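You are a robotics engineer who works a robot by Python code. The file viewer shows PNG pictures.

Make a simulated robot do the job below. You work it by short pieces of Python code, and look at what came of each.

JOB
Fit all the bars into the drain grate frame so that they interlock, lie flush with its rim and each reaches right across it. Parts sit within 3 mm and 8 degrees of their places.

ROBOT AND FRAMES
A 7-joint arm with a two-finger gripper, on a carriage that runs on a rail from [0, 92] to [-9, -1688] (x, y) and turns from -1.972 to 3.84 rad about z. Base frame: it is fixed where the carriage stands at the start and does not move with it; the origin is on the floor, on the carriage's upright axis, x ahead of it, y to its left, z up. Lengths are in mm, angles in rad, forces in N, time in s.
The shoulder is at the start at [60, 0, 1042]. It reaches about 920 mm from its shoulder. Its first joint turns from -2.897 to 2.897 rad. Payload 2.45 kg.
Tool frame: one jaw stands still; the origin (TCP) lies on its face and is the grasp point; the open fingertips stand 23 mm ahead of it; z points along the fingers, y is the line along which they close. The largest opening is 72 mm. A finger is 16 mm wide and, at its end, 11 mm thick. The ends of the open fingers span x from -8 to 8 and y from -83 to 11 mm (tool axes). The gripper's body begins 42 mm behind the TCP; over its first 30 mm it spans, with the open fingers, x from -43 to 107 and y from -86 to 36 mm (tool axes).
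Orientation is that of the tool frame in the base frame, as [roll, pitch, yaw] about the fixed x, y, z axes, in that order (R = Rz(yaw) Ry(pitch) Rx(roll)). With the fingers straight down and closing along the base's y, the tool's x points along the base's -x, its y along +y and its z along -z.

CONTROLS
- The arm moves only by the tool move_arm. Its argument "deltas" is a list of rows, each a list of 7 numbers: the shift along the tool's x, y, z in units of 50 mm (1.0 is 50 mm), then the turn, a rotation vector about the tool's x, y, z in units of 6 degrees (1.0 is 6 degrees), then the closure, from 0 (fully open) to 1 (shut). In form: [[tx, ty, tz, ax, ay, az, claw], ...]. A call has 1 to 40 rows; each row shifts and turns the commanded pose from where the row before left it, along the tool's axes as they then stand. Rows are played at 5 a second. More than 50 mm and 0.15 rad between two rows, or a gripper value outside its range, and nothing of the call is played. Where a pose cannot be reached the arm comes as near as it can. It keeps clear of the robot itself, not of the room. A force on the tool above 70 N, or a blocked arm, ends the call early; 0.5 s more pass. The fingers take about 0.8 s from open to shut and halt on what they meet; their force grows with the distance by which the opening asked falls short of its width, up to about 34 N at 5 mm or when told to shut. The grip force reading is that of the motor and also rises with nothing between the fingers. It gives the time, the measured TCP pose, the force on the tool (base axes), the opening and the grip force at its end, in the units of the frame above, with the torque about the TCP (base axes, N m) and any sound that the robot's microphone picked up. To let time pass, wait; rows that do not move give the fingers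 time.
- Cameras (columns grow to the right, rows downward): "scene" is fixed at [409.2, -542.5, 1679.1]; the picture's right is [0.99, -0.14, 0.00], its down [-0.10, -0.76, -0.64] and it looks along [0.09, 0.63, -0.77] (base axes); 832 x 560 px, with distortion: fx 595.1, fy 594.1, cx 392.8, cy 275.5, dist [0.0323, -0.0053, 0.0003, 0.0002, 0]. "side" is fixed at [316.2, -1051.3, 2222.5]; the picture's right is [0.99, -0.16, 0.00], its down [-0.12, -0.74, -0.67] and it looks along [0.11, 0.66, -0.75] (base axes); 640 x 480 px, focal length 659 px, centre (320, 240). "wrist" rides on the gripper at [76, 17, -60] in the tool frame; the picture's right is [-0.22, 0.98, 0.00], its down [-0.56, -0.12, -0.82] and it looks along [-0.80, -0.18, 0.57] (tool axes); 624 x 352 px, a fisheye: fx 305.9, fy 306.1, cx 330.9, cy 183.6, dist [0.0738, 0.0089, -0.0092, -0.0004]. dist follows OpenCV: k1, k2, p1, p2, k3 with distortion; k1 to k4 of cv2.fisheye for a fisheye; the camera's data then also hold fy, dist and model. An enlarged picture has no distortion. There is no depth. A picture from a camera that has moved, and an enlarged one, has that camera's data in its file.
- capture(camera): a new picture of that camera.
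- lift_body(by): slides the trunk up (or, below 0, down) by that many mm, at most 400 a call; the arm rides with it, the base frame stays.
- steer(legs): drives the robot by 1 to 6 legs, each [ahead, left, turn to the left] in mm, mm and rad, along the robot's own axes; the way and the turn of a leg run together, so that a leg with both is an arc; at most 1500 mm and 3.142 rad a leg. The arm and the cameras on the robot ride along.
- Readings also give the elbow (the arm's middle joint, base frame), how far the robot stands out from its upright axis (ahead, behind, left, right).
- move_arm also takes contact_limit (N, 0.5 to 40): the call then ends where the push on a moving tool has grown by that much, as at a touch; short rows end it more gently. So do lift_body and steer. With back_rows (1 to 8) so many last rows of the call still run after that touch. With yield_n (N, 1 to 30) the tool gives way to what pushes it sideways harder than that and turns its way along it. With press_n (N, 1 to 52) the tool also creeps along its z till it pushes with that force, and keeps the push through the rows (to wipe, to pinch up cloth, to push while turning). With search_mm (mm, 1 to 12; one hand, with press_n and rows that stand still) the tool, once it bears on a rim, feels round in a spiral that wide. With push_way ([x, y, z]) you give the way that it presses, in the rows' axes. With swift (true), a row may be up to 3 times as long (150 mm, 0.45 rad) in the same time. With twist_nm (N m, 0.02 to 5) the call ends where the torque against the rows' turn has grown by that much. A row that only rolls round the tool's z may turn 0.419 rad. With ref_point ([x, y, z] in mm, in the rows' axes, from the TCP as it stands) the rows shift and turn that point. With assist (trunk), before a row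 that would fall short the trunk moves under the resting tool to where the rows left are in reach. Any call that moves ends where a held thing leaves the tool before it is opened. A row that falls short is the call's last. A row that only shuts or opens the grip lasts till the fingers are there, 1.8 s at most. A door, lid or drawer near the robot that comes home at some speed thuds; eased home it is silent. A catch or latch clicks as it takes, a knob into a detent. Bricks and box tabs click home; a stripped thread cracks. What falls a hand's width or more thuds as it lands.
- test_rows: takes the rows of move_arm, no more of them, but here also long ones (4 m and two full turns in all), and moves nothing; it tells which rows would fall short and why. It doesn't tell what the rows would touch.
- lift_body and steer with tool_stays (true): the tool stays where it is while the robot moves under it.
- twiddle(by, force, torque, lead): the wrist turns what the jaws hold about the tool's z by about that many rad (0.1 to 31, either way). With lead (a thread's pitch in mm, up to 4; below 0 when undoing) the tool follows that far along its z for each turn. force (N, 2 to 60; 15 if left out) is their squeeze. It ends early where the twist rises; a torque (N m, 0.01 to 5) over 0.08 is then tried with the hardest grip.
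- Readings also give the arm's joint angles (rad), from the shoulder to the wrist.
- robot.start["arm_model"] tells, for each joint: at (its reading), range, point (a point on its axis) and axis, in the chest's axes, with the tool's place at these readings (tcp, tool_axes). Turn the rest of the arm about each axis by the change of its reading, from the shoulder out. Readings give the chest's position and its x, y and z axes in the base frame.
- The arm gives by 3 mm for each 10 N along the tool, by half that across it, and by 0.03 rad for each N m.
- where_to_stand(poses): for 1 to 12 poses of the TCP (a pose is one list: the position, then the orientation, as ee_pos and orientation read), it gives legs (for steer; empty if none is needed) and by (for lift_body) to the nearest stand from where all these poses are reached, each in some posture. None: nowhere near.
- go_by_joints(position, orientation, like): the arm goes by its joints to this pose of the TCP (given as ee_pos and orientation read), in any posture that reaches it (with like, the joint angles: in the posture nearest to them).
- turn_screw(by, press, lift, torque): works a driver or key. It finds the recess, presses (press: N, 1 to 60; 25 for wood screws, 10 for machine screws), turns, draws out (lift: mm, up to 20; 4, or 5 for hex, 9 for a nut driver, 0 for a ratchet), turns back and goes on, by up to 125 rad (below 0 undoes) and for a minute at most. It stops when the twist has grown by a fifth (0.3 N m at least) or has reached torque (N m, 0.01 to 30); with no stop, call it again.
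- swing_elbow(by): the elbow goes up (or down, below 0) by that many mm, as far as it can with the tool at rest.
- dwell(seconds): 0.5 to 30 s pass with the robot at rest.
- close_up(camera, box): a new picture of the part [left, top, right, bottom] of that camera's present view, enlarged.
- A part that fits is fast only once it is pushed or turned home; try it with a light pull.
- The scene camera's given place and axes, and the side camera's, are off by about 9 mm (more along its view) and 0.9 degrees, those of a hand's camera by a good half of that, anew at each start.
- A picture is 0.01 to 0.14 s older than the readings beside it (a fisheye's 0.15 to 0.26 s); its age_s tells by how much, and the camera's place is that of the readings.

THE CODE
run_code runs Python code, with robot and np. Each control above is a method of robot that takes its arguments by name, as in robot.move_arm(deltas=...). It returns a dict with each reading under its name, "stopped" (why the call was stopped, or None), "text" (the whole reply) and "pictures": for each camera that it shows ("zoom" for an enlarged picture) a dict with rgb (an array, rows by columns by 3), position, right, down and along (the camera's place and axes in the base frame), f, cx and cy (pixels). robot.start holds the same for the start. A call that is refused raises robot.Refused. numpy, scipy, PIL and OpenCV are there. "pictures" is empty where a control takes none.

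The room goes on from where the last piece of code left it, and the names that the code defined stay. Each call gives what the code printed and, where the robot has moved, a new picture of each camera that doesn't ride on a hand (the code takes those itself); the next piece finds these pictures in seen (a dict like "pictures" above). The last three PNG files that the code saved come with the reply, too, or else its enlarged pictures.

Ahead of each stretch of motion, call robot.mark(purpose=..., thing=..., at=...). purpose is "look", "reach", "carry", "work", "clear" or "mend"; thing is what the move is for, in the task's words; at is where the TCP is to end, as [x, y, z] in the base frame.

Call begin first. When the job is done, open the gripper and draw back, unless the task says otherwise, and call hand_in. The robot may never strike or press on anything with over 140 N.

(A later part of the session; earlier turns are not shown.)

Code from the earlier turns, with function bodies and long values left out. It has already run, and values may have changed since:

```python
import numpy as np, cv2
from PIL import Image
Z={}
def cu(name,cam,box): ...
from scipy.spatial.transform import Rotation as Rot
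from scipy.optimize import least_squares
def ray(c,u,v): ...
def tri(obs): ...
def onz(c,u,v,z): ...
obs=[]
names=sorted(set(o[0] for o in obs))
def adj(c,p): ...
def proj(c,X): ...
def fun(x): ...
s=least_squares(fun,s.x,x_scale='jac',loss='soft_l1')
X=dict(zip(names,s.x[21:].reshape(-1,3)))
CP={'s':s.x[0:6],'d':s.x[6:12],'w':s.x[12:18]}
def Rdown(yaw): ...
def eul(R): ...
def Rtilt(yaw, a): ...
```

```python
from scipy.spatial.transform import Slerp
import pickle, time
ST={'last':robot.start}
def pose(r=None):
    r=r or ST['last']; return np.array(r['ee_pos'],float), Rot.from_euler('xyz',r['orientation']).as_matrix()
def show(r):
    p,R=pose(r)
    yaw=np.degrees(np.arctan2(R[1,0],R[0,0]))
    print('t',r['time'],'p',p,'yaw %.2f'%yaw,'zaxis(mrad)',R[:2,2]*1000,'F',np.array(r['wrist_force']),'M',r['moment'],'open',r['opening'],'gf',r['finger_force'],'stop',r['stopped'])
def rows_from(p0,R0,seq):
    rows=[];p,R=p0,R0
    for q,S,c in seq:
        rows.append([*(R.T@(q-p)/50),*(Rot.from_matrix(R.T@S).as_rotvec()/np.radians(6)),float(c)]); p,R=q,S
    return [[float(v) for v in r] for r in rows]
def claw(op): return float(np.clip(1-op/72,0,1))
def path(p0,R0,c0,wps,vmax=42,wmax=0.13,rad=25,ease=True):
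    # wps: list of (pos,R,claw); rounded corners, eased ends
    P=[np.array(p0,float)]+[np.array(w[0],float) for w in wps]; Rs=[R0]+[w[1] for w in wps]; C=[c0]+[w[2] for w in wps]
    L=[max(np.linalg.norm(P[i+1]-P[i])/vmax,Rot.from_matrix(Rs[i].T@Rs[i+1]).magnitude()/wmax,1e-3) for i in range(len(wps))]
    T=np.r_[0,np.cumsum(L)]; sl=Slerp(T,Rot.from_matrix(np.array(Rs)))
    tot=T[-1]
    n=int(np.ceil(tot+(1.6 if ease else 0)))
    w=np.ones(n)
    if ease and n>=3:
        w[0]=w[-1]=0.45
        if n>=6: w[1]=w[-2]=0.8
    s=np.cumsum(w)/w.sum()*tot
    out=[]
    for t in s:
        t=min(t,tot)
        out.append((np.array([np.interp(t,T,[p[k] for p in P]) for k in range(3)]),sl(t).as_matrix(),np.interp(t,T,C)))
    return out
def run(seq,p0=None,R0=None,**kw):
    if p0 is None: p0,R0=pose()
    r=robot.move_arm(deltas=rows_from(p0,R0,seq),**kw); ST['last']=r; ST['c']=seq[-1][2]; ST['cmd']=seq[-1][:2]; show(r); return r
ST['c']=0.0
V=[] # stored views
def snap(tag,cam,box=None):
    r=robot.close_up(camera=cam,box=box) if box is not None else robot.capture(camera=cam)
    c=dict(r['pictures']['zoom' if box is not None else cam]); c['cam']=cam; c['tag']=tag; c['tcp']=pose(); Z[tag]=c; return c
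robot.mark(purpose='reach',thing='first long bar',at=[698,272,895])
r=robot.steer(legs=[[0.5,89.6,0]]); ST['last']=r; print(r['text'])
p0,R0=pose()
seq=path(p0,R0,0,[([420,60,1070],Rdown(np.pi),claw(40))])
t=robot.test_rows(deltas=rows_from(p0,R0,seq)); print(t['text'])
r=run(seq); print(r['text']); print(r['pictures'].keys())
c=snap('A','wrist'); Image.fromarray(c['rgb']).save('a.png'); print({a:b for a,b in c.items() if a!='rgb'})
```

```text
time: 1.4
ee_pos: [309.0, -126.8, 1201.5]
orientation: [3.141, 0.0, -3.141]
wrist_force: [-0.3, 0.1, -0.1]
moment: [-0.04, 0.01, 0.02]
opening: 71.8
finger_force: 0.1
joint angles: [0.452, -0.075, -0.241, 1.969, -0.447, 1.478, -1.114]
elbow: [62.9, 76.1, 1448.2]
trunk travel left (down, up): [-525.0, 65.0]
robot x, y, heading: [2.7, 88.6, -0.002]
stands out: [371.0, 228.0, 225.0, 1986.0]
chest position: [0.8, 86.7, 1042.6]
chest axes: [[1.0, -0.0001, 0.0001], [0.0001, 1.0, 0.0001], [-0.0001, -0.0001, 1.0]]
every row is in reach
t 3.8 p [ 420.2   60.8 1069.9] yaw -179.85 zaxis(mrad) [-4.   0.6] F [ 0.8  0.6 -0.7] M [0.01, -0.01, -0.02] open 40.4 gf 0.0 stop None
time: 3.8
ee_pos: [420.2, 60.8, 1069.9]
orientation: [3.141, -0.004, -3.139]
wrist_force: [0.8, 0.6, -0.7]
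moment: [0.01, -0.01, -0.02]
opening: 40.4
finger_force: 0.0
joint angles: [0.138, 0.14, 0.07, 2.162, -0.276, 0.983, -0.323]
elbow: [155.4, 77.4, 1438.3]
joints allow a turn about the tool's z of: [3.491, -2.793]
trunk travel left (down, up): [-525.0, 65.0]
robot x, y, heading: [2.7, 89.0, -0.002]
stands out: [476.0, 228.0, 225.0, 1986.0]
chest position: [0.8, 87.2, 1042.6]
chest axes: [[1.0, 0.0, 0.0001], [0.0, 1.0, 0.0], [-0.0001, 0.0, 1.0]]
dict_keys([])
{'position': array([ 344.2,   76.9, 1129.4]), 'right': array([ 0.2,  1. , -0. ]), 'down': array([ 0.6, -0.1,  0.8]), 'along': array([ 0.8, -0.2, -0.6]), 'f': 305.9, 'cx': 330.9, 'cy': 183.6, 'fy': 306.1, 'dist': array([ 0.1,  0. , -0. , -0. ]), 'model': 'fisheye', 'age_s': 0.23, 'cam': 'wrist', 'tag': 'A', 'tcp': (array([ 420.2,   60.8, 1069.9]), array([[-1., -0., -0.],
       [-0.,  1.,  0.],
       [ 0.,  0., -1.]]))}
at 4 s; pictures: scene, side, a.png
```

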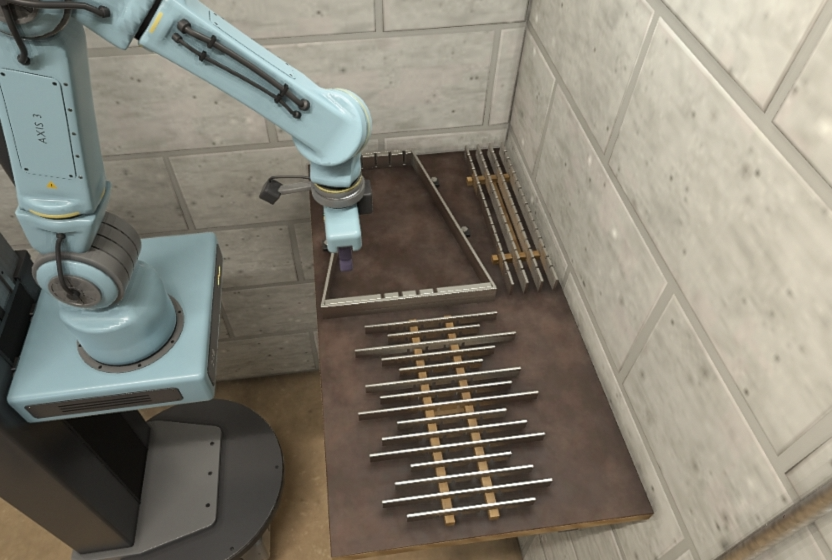

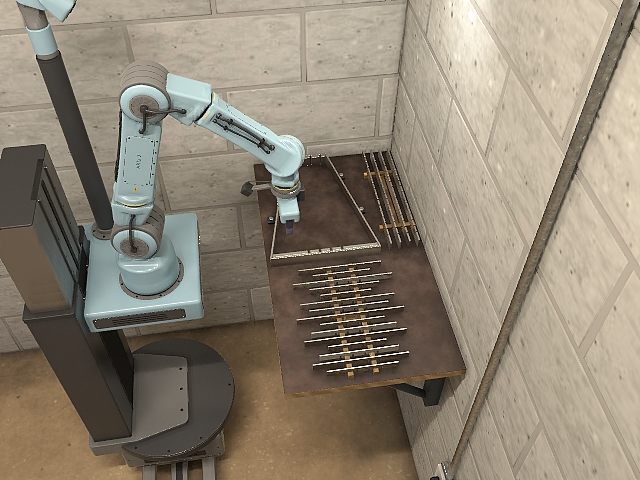

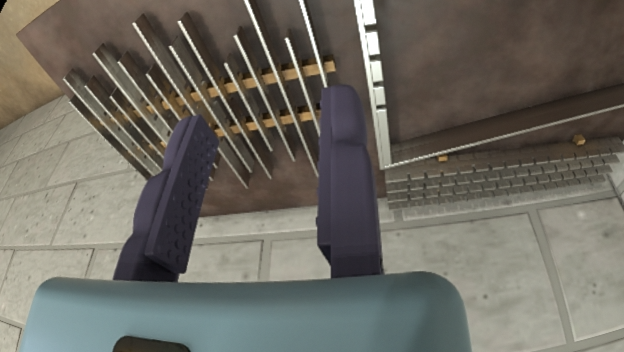

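```python
np.set_printoptions(precision=2,suppress=True,linewidth=170)
def camR(c): return np.stack([c['right'],c['down'],c['along']],1)
for nm,box in [('A1',[190,0,390,200]),('A2',[340,0,540,200]),('A3',[430,90,624,240]),('A4',[40,0,230,190]),('A5',[345,0,415,120])]:
    c=snap(nm,'wrist',box); print(nm,c['f'],c['cx'],c['cy'],c['rgb'].shape,c['position'],camR(c).ravel()*1000)
p,R=pose(); print(R.T@(c['position']-p), R.T@camR(c)*1000)
c0=robot.start['pictures']['wrist']; p,R=pose(robot.start); print(R.T@(c0['position']-p), R.T@camR(c0)*1000)
for n in ('A1','A2','A3'): Image.fromarray(Z[n]['rgb']).save(n+'.png')
```

```text
A1 818.7 445.5 577.4 (624, 624, 3) [ 344.2   76.9 1129.4] [ 216.1  561.6  798.7  976.4 -122.4 -178.1   -2.2  818.3 -574.8]
A2 738.2 -22.3 572.7 (624, 624, 3) [ 344.2   76.9 1129.4] [ 216.1  561.6  798.7  976.4 -122.4 -178.1   -2.2  818.3 -574.8]
A3 636.3 -212.3 366.7 (624, 624, 3) [ 344.2   76.9 1129.4] [ 216.1  561.6  798.7  976.4 -122.4 -178.1   -2.2  818.3 -574.8]
A4 562.2 814.7 561.0 (624, 624, 3) [ 344.2   76.9 1129.4] [ 216.1  561.6  798.7  976.4 -122.4 -178.1   -2.2  818.3 -574.8]
A5 1337.8 73.3 905.3 (624, 624, 3) [ 344.2   76.9 1129.4] [ 216.1  561.6  798.7  976.4 -122.4 -178.1   -2.2  818.3 -574.8]
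[ 76.2   16.33 -59.19] [[-218.64 -558.   -800.53]
 [ 975.84 -123.37 -180.51]
 [   1.9  -820.61  571.5 ]]
[ 77.89  15.68 -60.49] [[-219.18 -559.03 -799.69]
 [ 975.67 -125.35 -179.91]
 [   0.28 -819.57  572.89]]
at 4 s; pictures: A1.png, A2.png, A3.png
```

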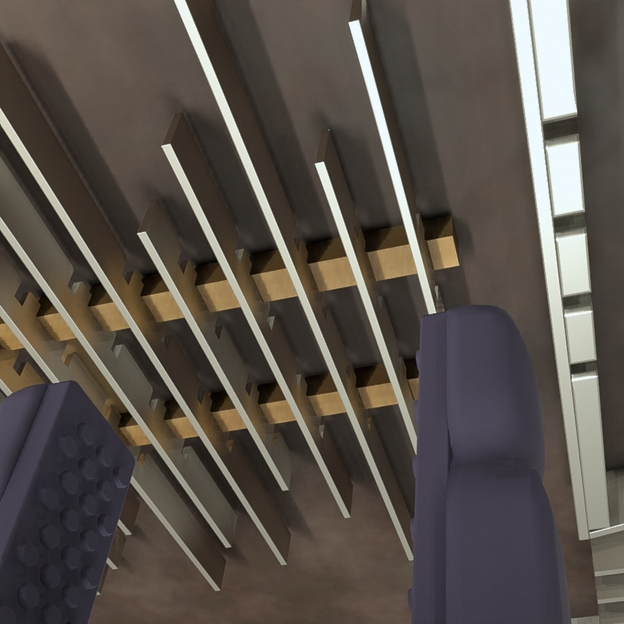

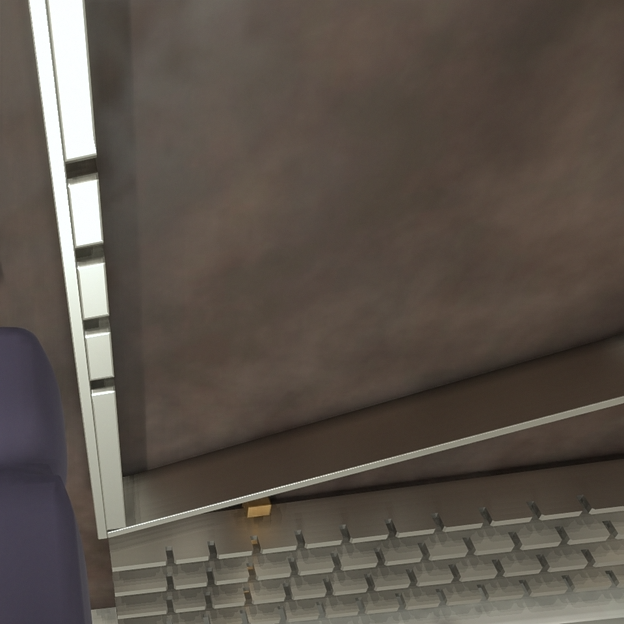

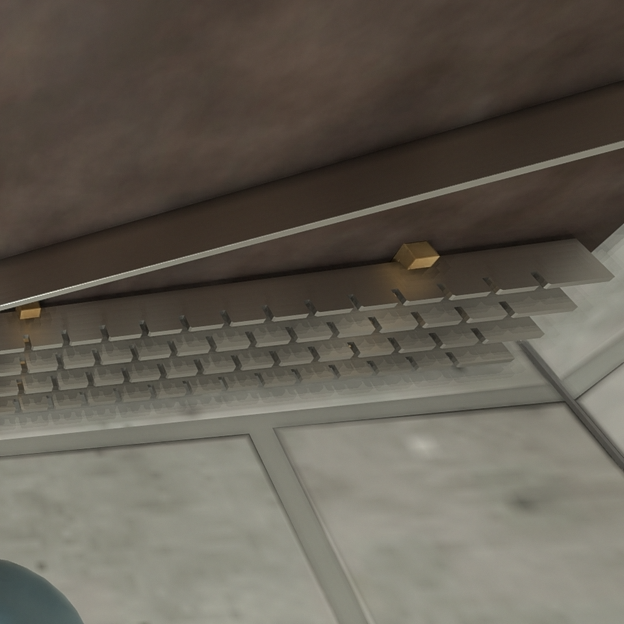

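```python
p0,R0=pose()
seq=path(p0,R0,ST['c'],[([475,265,1015],Rdown(np.pi),claw(13))])
r=run(seq)
c=snap('B','wrist'); Image.fromarray(c['rgb']).save('a.png')
p,R=pose(); print(R.T@(c['position']-p), (R.T@camR(c)*1000).ravel())
for nm,box in [('B1',[60,20,220,180]),('B2',[180,40,340,230]),('B3',[370,40,560,230]),('B4',[500,0,624,130])]:
    c=snap(nm,'wrist',box)
Image.fromarray(np.hstack([Z['B1']['rgb'],Z['B2']['rgb']])).save('b.png')
Image.fromarray(np.hstack([Z['B3']['rgb'],Z['B4']['rgb']])).save('c.png')
```

```text
t 5.8 p [ 476.3  264.7 1013.2] yaw 179.97 zaxis(mrad) [ 1.   -0.59] F [0.  0.5 0.1] M [0.0, 0.02, 0.0] open 13.0 gf 0.0 stop None
[ 75.85  17.42 -59.29] [-218.42 -560.19 -799.03  975.93 -123.95 -179.89    1.84 -819.07  573.71]
at 6 s; pictures: scene, side, a.png, b.png, c.png
```

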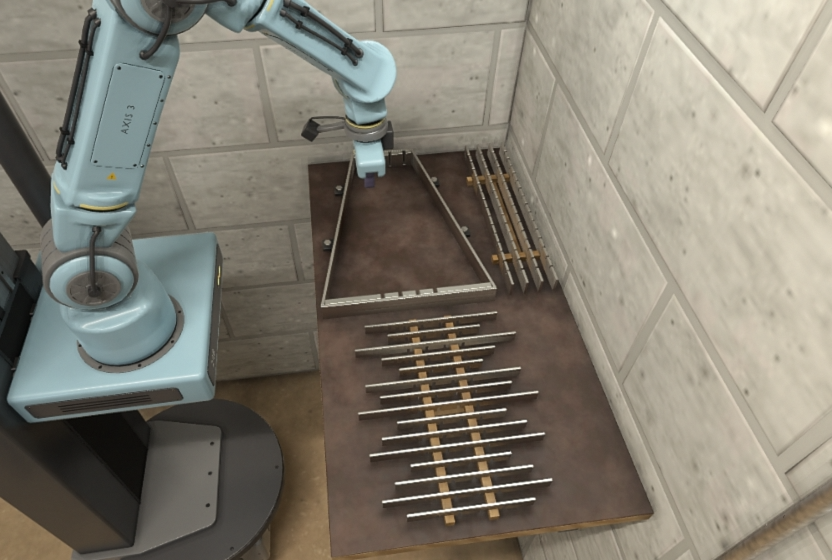

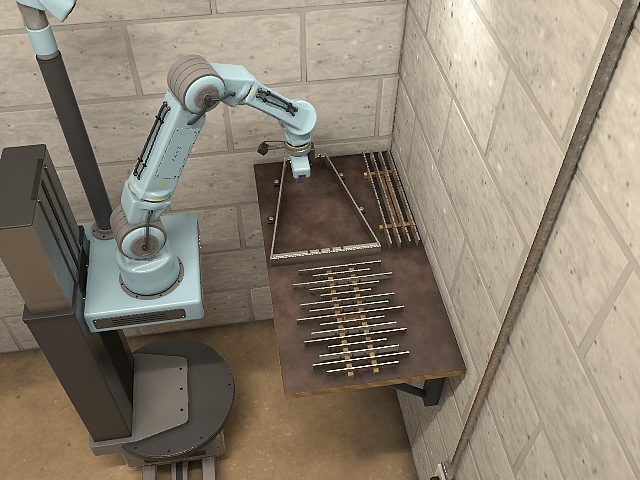

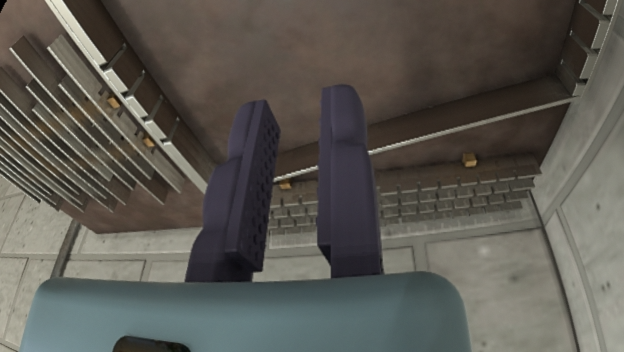

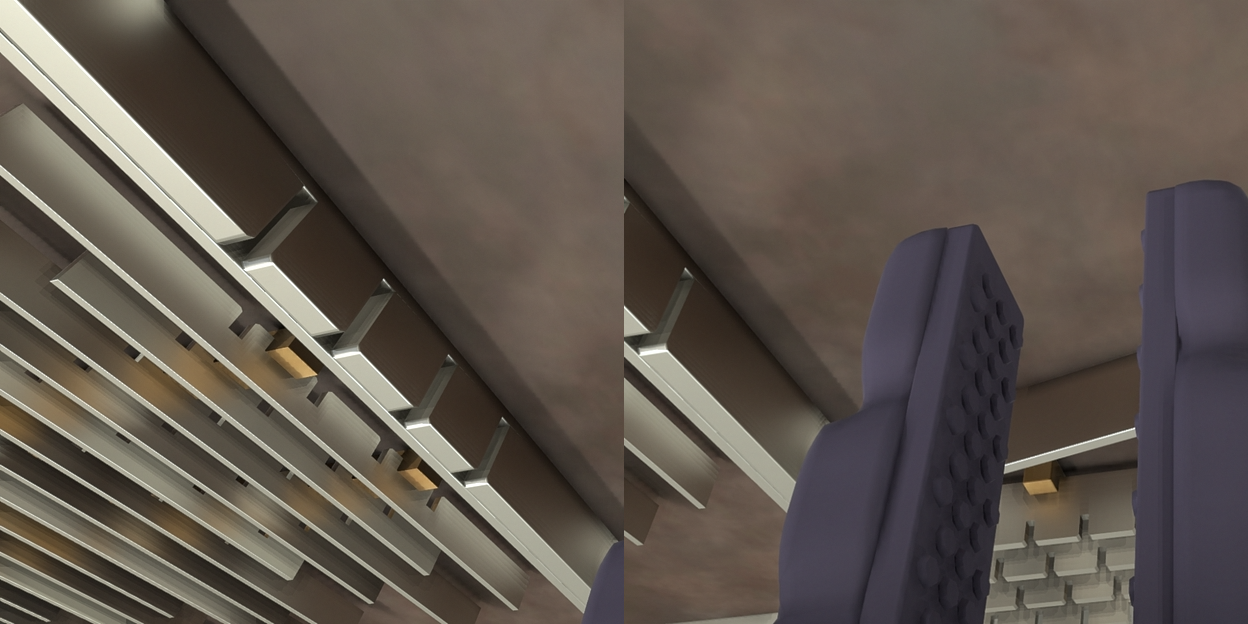

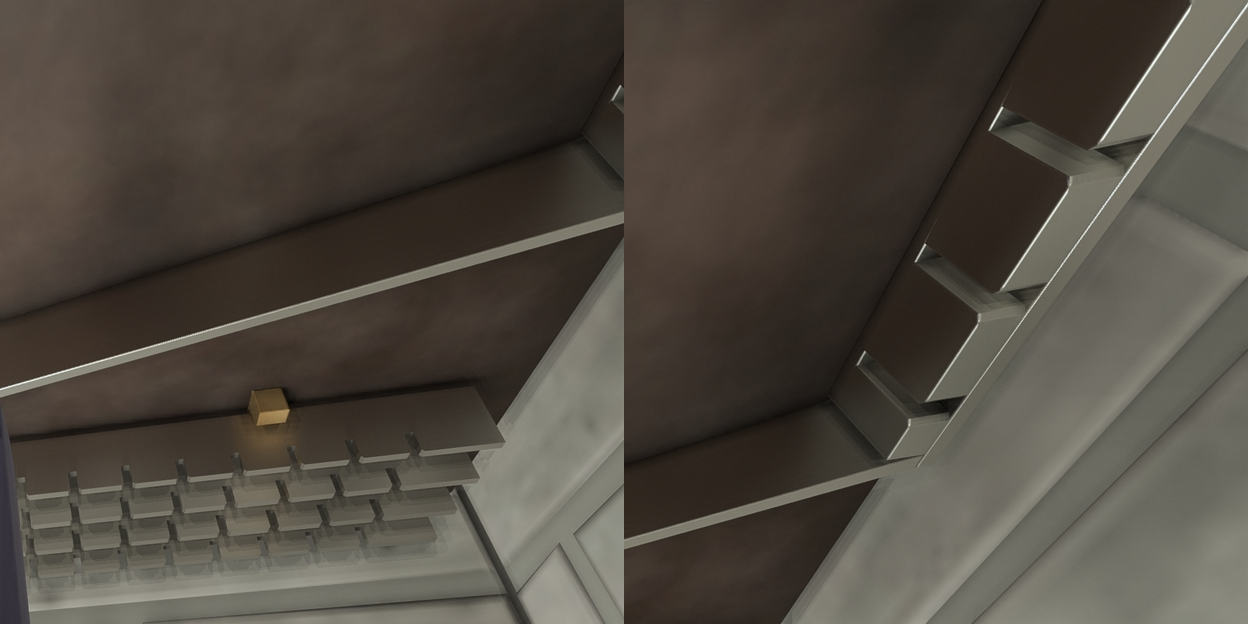

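```python
for nm,box in [('B5',[85,45,185,145]),('B6',[545,0,624,105]),('B7',[440,135,550,225]),('B8',[0,40,130,200])]:
    c=snap(nm,'wrist',box)
Image.fromarray(np.hstack([Z['B5']['rgb'],Z['B6']['rgb']])).save('a.png')
p0,R0=pose()
seq=path(p0,R0,ST['c'],[([700,272,965],Rdown(np.pi/2),claw(13))])
t=robot.test_rows(deltas=rows_from(p0,R0,seq)); print(t['text'])
r=run(seq); print(r['joint angles'], r['chest position'])
c=snap('D','wrist'); Image.fromarray(c['rgb']).save('b.png')
p,R=pose(); print(R.T@(c['position']-p), (R.T@camR(c)*1000).ravel())
for nm,box in [('D1',[200,0,400,200]),('D2',[340,0,560,240]),('D3',[40,60,260,260])]:
    c=snap(nm,'wrist',box)
Image.fromarray(np.hstack([Z['D3']['rgb'],Z['D1']['rgb'],Z['D2']['rgb']])).save('c.png')
```

```text
every row is in reach
t 9.1 p [699.4 272.2 964.1] yaw 89.84 zaxis(mrad) [-1.58  3.  ] F [ 0.3 -0.8 -0.1] M [0.01, -0.01, -0.03] open 13.0 gf 0.0 stop None
[-0.389, 0.972, -0.248, 1.028, -0.168, 1.377, 1.34] [0.8, 87.2, 1042.6]
[ 74.53  18.7  -60.01] [-218.28 -557.19 -801.22  975.92 -124.64 -179.16    0.09 -820.98  570.98]
at 9 s; pictures: scene, side, a.png, b.png, c.png
```

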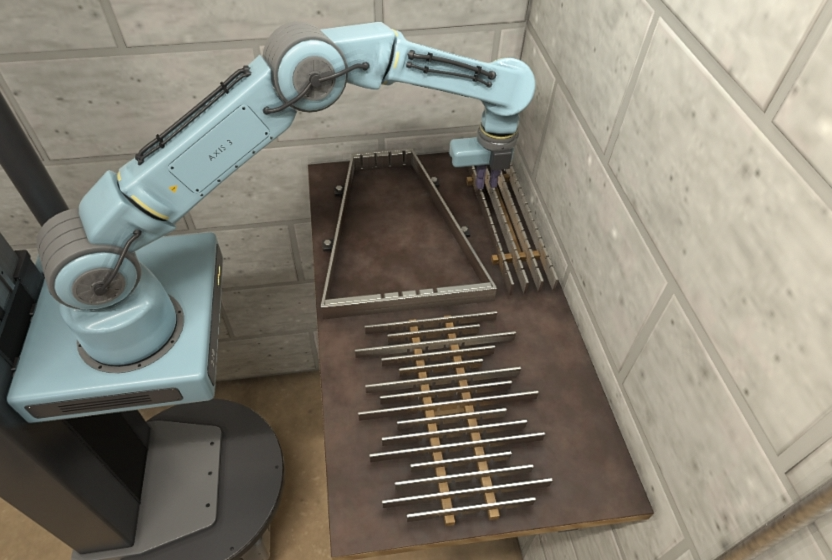

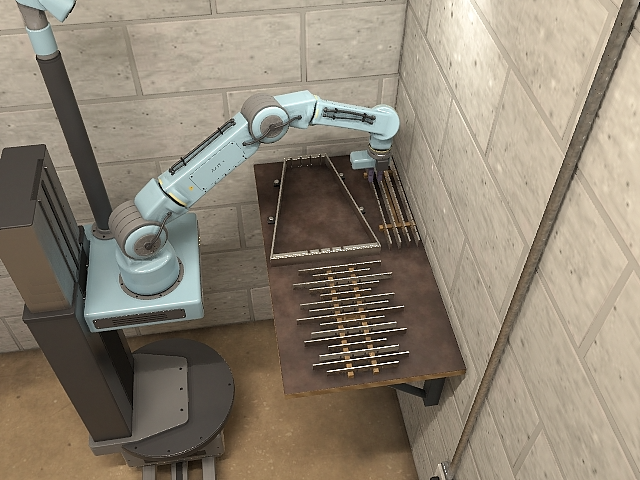

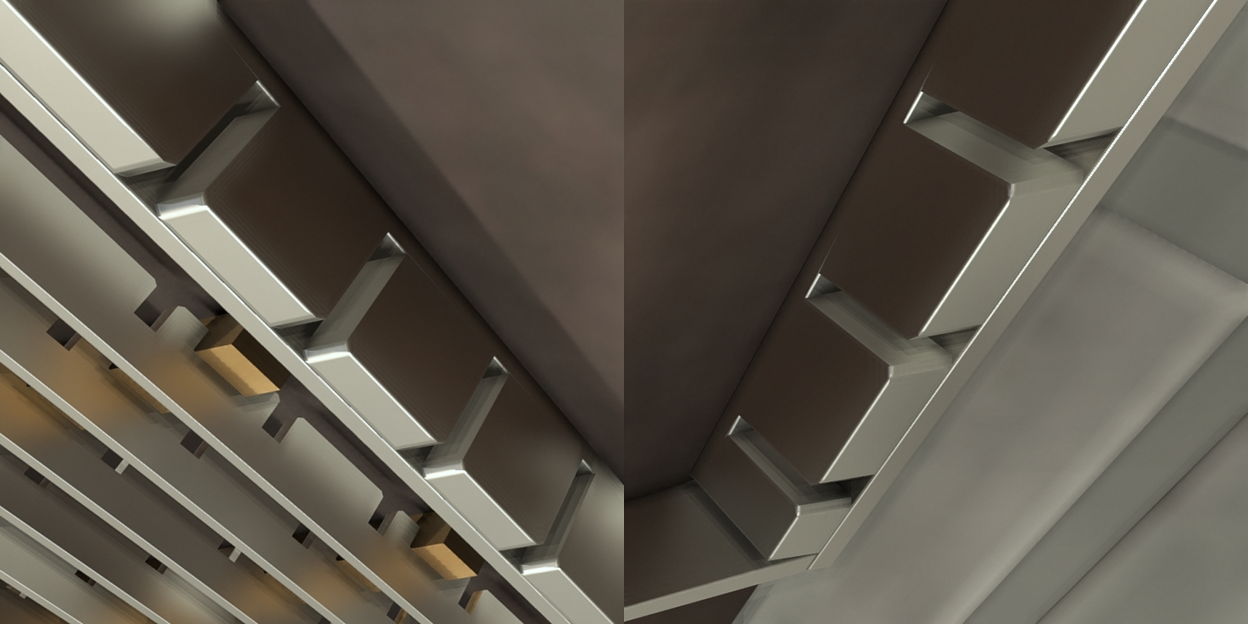

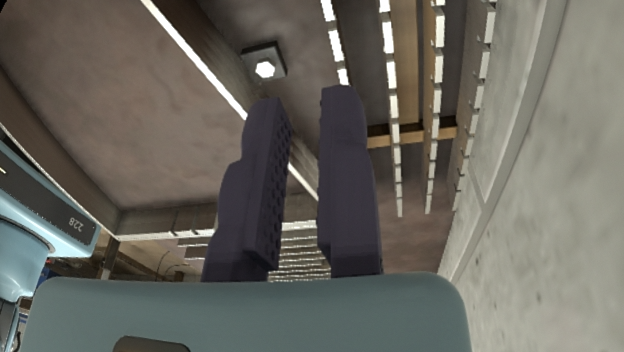

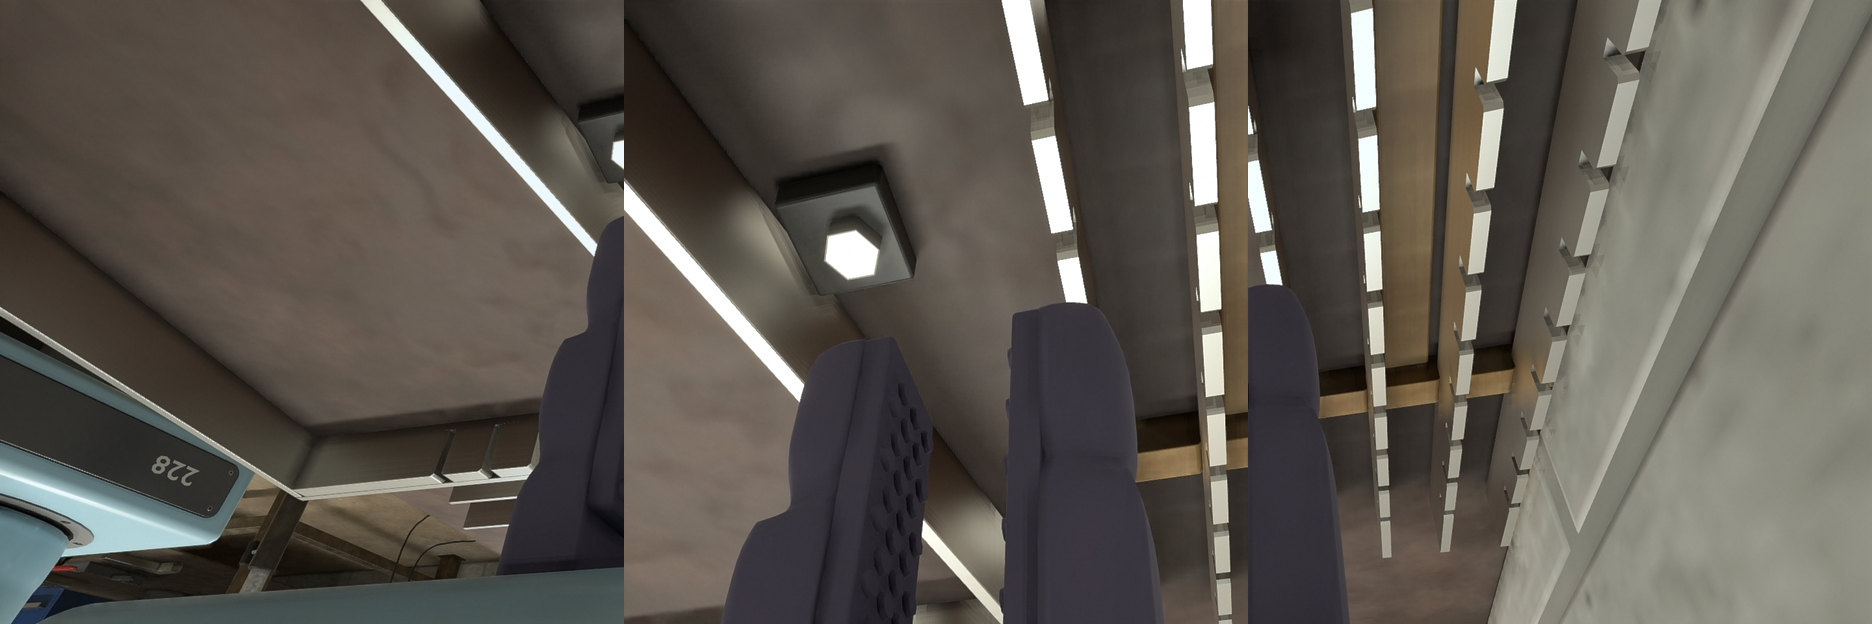

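```python
from scipy.ndimage import map_coordinates, gaussian_filter, gaussian_filter1d
class PV:
    def __init__(s): s.n=[];s.v={};s.prior={}
    def add(s,k,v,sig=None):
        if k not in s.v: s.n.append(k)
        s.v[k]=float(v)
        if sig: s.prior[k]=(float(v),sig)
M=PV()
for k,v,sg in [('fx',516,20),('fy',272,20),('fth',-0.005,.05),('zf',884,20),('Lo',197,10),('tw',4,1),('Wn',150,10),('Wf',65,10),('zl',883.5,20),('L',387,10),('t',4,1),('q',22,1),('nw',7,2),('zc',875.3,20),('tc',4,1),('p',26,1),('sw',5,1),('db',10,3),('zb',882,20),('zs',854,20)]: M.add(k,v,sg)
for i in range(4):
    a,b=X[f'lN{i}'],X[f'lF{i}']; M.add(f'lx{i}',(a[0]+b[0])/2,20); M.add(f'ly{i}',(a[1]+b[1])/2,20); M.add(f'lt{i}',-0.005,.05)
for i in range(15):
    a,b=X[f'c{i}_0'],X[f'c{i}_1']; M.add(f'cx{i}',(a[0]+b[0])/2,20); M.add(f'cy{i}',(a[1]+b[1])/2,20); M.add(f'ct{i}',-0.005,.05); M.add(f'cl{i}',np.linalg.norm(a-b),10)
for k in 'sd':
    for j in range(6): M.add(f'{k}{j}',0,6 if j<3 else 0.010); M.v[f'{k}{j}']=CP[k][j]
for j in range(6): M.add(f'h{j}',0,3.5 if j<3 else 0.006)
HE_p=np.array([76.,17,-60]); 
STN={'0':(pose(robot.start),robot.start['pictures']['wrist']),'A':(Z['A']['tcp'],Z['A']),'B':(Z['B']['tcp'],Z['B']),'D':(Z['D']['tcp'],Z['D'])}
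HE_R=Rot.from_matrix(np.array([tp[1].T@camR(c) for tp,c in STN.values()])).mean().as_matrix()
def stn_prior(tp,c):
    Rc=Rot.from_matrix(camR(c)).as_matrix()@HE_R.T
    R=Rot.from_matrix(np.array([tp[1],Rc])).mean().as_matrix()
    return (tp[0]+np.array(c['position'])-R@HE_p)/2, R
SP={k:stn_prior(*v) for k,v in STN.items()}
for k in STN:
    for j in range(6): M.add(f'T{k}_{j}',0,0.6 if j<3 else 0.0012)
def g6(v,pre): return np.array([v[f'{pre}{j}'] for j in range(6)])
def handeye(v):
    h=g6(v,'h'); return HE_p+h[:3], Rot.from_rotvec(h[3:]).as_matrix()@HE_R
def tcp_of(v,k):
    d=g6(v,f'T{k}_'); return SP[k][0]+d[:3], Rot.from_rotvec(d[3:]).as_matrix()@SP[k][1]
FIX={'s':robot.start['pictures']['scene'],'d':robot.start['pictures']['side']}
def campose(v,k):
    if k in FIX:
        d=g6(v,k); return FIX[k]['position']+d[:3], Rot.from_rotvec(d[3:]).as_matrix()@Rot.from_matrix(camR(FIX[k])).as_matrix()
    p,R=tcp_of(v,k); hp,hR=handeye(v); return p+R@hp, R@hR
def prj(cp,c,X):
    d=(np.atleast_2d(X)-cp[0])@cp[1]; z=np.maximum(d[:,2],1e-3)
    return np.stack([c['cx']+c['f']*d[:,0]/z,c['cy']+c['f']*d[:,1]/z],-1)
def bproj(cp,c,u,v,z=None,plane=None):
    d=cp[1]@np.array([(u-c['cx'])/c['f'],(v-c['cy'])/c['f'],1])
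    if plane is None: plane=(np.array([0,0,z]),np.array([0,0,1.]))
    return cp[0]+d*((plane[0]-cp[0])@plane[1])/(d@plane[1])
def loc(x,y,th,P):
    P=np.array(P,float); c,s=np.cos(th),np.sin(th); Q=P.copy()
    Q[...,0]=x+c*P[...,0]-s*P[...,1]; Q[...,1]=y+s*P[...,0]+c*P[...,1]; return Q
def point(v,n):
    if n[0]=='c':
        i,e=n[1:].split('_'); return loc(v['cx'+i],v['cy'+i],v['ct'+i],[(int(e)-.5)*v['cl'+i],0,v['zc']])
    if n[0]=='l':
        i=n[2]; return loc(v['lx'+i],v['ly'+i],v['lt'+i],[0,v['L']/2*(1 if n[1]=='F' else -1),v['zl']])
    if n[0]=='f':
        return loc(v['fx'],v['fy'],v['fth'],[(v['Wf'] if n[1]=='F' else v['Wn'])*(1 if n[2]=='R' else -1),v['Lo']*(1 if n[1]=='F' else -1),v['zf']])
PO=[(n,{'w':'0'}.get(ck,ck),ik,u,w) for n,ck,ik,u,w in obs if n[0] in 'clf']
PO+=[(n,ik[0],ik,u,w) for n,ik,u,w in [('c0_0','A1',355,22),('c1_0','A1',320,163),('c3_0','A1',167,146),('c4_0','A1',142,233),('c2_1','A1',412,559),('c3_1','A1',348,516),('c4_1','A1',286,489),('c5_1','A1',284,564),('c6_1','A1',229,547),('c7_1','A1',219,590),('fNR','A1',580,540),('fNR','A2',99,539),('lF0','A3',612,275),('lF1','A3',576,310),('lF2','A3',542,336),('c0_1','B1',517,608),('c1_1','B1',428,574),('c1_0','B1',53,283),('lF0','B3',503,445),('lF1','B3',478,483),('fFR','B4',294,467),('fFR','B6',188,569),('lN1','D2',139,557),('lN2','D2',197,551),('lN3','D2',257,546),('fNL','D3',298,500)]]
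def solve(M,resf,free=None,loss='soft_l1',nfev=30):
    free=free or M.n
    pk=[k for k in free if k in M.prior]; pm=np.array([M.prior[k][0] for k in pk]); ps=np.array([M.prior[k][1] for k in pk])
    sc_=np.array([M.prior[k][1] if k in M.prior else 1 for k in free]); sc_=np.where(sc_<0.2,0.002,1.0); x0=np.array([M.v[k] for k in free])
    def f(x):
        v=dict(M.v); v.update(zip(free,x0+(x-1)*sc_)); r=resf(v)
        r=np.sign(r)*np.sqrt(np.log1p(r*r)) if loss=='cauchy' else np.sign(r)*np.sqrt(2*(np.sqrt(1+r*r)-1))
        return np.r_[r,(np.array([v[k] for k in pk])-pm)/ps]
    s=least_squares(f,np.ones(len(free)),max_nfev=nfev,diff_step=1e-5,x_scale='jac')
    M.v.update(zip(free,x0+(s.x-1)*sc_)); s.sd=dict(zip(free,np.sqrt(np.diag(np.linalg.pinv(s.jac.T@s.jac)))*sc_)); return s
def pres(v):
    cp={k:campose(v,k) for k in set(o[1] for o in PO)}
    return np.concatenate([prj(cp[ck],Z[ik],point(v,n))[0]-[u,w] for n,ck,ik,u,w in PO])/1.0
t0=time.time(); s=solve(M,pres); print(s.cost,time.time()-t0)
rr=pres(M.v).reshape(-1,2); print([(o[0],o[2],r.round(1)) for o,r in zip(PO,rr) if np.abs(r).max()>2])
def pv(keys): print({k:round(M.v[k],4 if abs(M.v[k])<0.1 else 2) for k in keys})
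pv(M.n[:32]); 
for k in ['s','d','h','T0_','TA_','TB_','TD_']: print(k,g6(M.v,k)*[1,1,1,1000,1000,1000])
```

```text
57.03990828492316 7.079575300216675
[('fFL', 'd_frame', array([1.6, 3.4])), ('lN3', 'd_frame', array([1.2, 2.7])), ('fNR', 'w_fr', array([-7.4, -0.1])), ('lN0', 'w_fr', array([2. , 0.9])), ('lN1', 'w_fr', array([0.9, 2.3])), ('lF0', 'A3', array([-0.1,  4.1])), ('lF1', 'B3', array([ 0.2, -2.1]))]
{'fx': np.float64(522.88), 'fy': np.float64(272.82), 'fth': np.float64(-0.0045), 'zf': np.float64(887.83), 'Lo': np.float64(196.01), 'tw': np.float64(4.0), 'Wn': np.float64(149.38), 'Wf': np.float64(64.38), 'zl': np.float64(887.33), 'L': np.float64(385.69), 't': np.float64(4.0), 'q': np.float64(22.0), 'nw': np.float64(7.0), 'zc': np.float64(877.67), 'tc': np.float64(4.0), 'p': np.float64(26.0), 'sw': np.float64(5.0), 'db': np.float64(10.0), 'zb': np.float64(882.0), 'zs': np.float64(854.0), 'lx0': np.float64(701.92), 'ly0': np.float64(273.97), 'lt0': np.float64(-0.0029), 'lx1': np.float64(728.32), 'ly1': np.float64(274.3), 'lt1': np.float64(-0.0042), 'lx2': np.float64(754.23), 'ly2': np.float64(274.17), 'lt2': np.float64(-0.0039), 'lx3': np.float64(780.16), 'ly3': np.float64(274.09), 'lt3': np.float64(-0.0047)}
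s [ 3.81 10.43  0.    6.49  1.24  1.57]
d [ 0.28  3.16 -1.59 -1.82 -6.37  1.05]
h [-9.34  1.4  -0.34  1.08  2.56 -4.39]
T0_ [-0.49 -0.5   0.1  -0.09  0.25 -0.47]
TA_ [ 0.64  0.42 -0.4   1.3   0.1  -0.5 ]
TB_ [-0.22  0.23  0.4  -0.75 -0.13  0.4 ]
TD_ [-0.11 -0.34 -0.09 -0.04  0.51  0.71]
at 9 s; pictures: none, as the robot has not moved
```

```python
def rect_edges(hx,hy,z,cy=0):
    return [[[-hx,cy-hy,z],[-hx,cy+hy,z]],[[hx,cy+hy,z],[hx,cy-hy,z]],[[-hx,cy+hy,z],[hx,cy+hy,z]],[[hx,cy-hy,z],[-hx,cy-hy,z]]]
def long_local(v):
    E=[]; b=[-v['L']/2]+[y for k in range(15) for y in ((k-7)*v['q']-v['nw']/2,(k-7)*v['q']+v['nw']/2)]+[v['L']/2]
    for k in range(16): E+=rect_edges(v['t']/2,(b[2*k+1]-b[2*k])/2,0,(b[2*k+1]+b[2*k])/2)
    return np.array(E,float)
def frame_local(v):
    Lo,Wn,Wf,tw,z=v['Lo'],v['Wn'],v['Wf'],v['tw'],v['zf']; k=(Wn-Wf)/(2*Lo); ts=tw*np.sqrt(1+k*k)
    E=[]
    for s in (-1,1):
        for o in (0,ts):
            E.append([[s*(Wn-o-k*20+v['so']),-Lo+20,z],[s*(Wf-o+k*20+v['so']),Lo-20,z]])
    for s,W in ((-1,Wn),(1,Wf)):
        E.append([[-W+3,s*Lo,z],[W-3,s*Lo,z]])
    for s in (-1,1):
        y=s*(Lo-tw-v['db'])
        for j in range(4):
            for e in (-1,1):
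                x=(j-1.5)*v['p']+e*v['sw']/2; E.append([[x,y,z-8],[x,y,z-26]])
    return np.array(E,float)
M.add('so',0,1)
def segs(v):
    ll=long_local(v); out={'f':loc(v['fx'],v['fy'],v['fth'],frame_local(v))}
    for i in range(4): out[f'l{i}']=loc(v[f'lx{i}'],v[f'ly{i}'],v[f'lt{i}'],ll+[0,0,v['zl']])
    for i in range(15): out[f'c{i}']=loc(v[f'cx{i}'],v[f'cy{i}'],v[f'ct{i}'],rect_edges(v[f'cl{i}']/2,v['tc']/2,v['zc']))
    return out
def prep(c):
    if 'g' not in c:
        im=c['rgb'].astype(np.float32); c['g']=gaussian_filter(im.mean(2),0.6)
        b=gaussian_filter(im,(1,1,0)); m=((b[...,2]-b[...,1]>5)|(b[...,2]-b[...,0]>10))&(b.mean(2)<215)
        m=cv2.morphologyEx(m.astype(np.uint8),cv2.MORPH_OPEN,np.ones((5,5),np.uint8))
        c['mask']=cv2.dilate(m,np.ones((11,11),np.uint8))>0
    return c
def find_edges(c,cp,S,rng=4,step=10,thr=4,pol=None,maxn=14):
    prep(c); H,W=c['g'].shape; out=[]
    d=(S.reshape(-1,3)-cp[0])@cp[1]; ok=(d[:,2].reshape(-1,2)>15).all(1)
    U=prj(cp,c,S.reshape(-1,3)).reshape(-1,2,2); off=np.arange(-rng-1,rng+1.01,0.25)
    for j in np.where(ok)[0]:
        a,b=U[j]; L=np.linalg.norm(b-a)
        if L<6 or L>6000: continue
        e=(b-a)/L; n=np.array([-e[1],e[0]]); m=min(4,L/2-0.01)
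        ts=np.linspace(m,L-m,max(1,int(L/step)+1)) if L>14 else np.array([L/2])
        P=a+ts[:,None]*e; P=P[(P[:,0]>rng+3)&(P[:,0]<W-rng-4)&(P[:,1]>rng+3)&(P[:,1]<H-rng-4)]
        if len(P): P=P[~c['mask'][P[:,1].astype(int),P[:,0].astype(int)]]
        if len(P)==0: continue
        if len(P)>maxn: P=P[np.linspace(0,len(P)-1,maxn).astype(int)]
        G=P[:,None,None,:]+off[None,:,None,None]*n+np.array([-1.5,-.5,.5,1.5])[None,None,:,None]*e
        I=map_coordinates(c['g'],[G[...,1]-PXO,G[...,0]-PXO],order=1).mean(2)
        D=gaussian_filter1d(I,2,axis=1,order=1)*4
        D=np.abs(D) if pol is None or pol[j]==0 else D*pol[j]
        for k in range(len(P)):
            w=D[k]*np.exp(-0.5*(off/(rng*0.8))**2); i=np.argmax(w[4:-4])+4
            while 0<i<len(off)-1 and max(D[k,i-1],D[k,i+1])>D[k,i]: i+=1 if D[k,i+1]>D[k,i-1] else -1
            if i<3 or i>len(off)-4 or D[k,i]<thr: continue
            den=D[k,i-1]-2*D[k,i]+D[k,i+1]; o=off[i]+(0.125*(D[k,i-1]-D[k,i+1])/den if den<0 else 0)
            out.append((j,*(P[k]+o*n)))
    return np.array(out).reshape(-1,3)
PXO=0.5
def eres(c,cp,S,E):
    if len(E)==0: return np.zeros(0)
    j=E[:,0].astype(int); A=(S[j,0]-cp[0])@cp[1]; B=(S[j,1]-cp[0])@cp[1]; n=np.cross(A,B); n/=np.linalg.norm(n[:,:2],axis=1)[:,None]
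    return n[:,0]*(E[:,1]-c['cx'])+n[:,1]*(E[:,2]-c['cy'])+n[:,2]*c['f']
def overlay(c,cp,S,E=None,sc=1):
    im=np.ascontiguousarray(c['rgb']).copy()
    if sc!=1: im=cv2.resize(im,None,fx=sc,fy=sc,interpolation=cv2.INTER_CUBIC)
    d=(S.reshape(-1,3)-cp[0])@cp[1]; ok=(d[:,2].reshape(-1,2)>15).all(1)
    for a,b in prj(cp,c,S[ok].reshape(-1,3)).reshape(-1,2,2):
        if max(np.abs(a).max(),np.abs(b).max())<2e4: cv2.line(im,tuple(((a*sc-.5)*16).astype(int)),tuple(((b*sc-.5)*16).astype(int)),(255,0,0),1,cv2.LINE_AA,4)
    if E is not None:
        for _,u,w in E: cv2.circle(im,(int(u*sc),int(w*sc)),1,(0,255,0),-1)
    return im
VIEWS={'s_frame':'s','s_cross':'s','s_far':'s','s_near':'s','s_long':'s','s_long2':'s','s_c1':'s','s_c2':'s','d_frame':'d','d_cross':'d','w_cross':'0','w_fr':'0','A1':'A','A2':'A','A3':'A','A4':'A','A5':'A','B1':'B','B3':'B','B5':'B','B6':'B','B7':'B','B8':'B','D1':'D','D2':'D','D3':'D'}
def allS(v): return np.concatenate(list(segs(v).values()))
S=allS(M.v)
Image.fromarray(np.hstack([overlay(Z[k],campose(M.v,VIEWS[k]),S) for k in ('B5','B6','D2')])).save('a.png')
Image.fromarray(np.hstack([overlay(Z[k],campose(M.v,VIEWS[k]),S) for k in ('s_far','s_long2')])).save('b.png')
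Image.fromarray(np.hstack([overlay(Z[k],campose(M.v,VIEWS[k]),S) for k in ('A1','B7','D1')])).save('c.png')
```

```text
at 9 s; pictures: a.png, b.png, c.png
```

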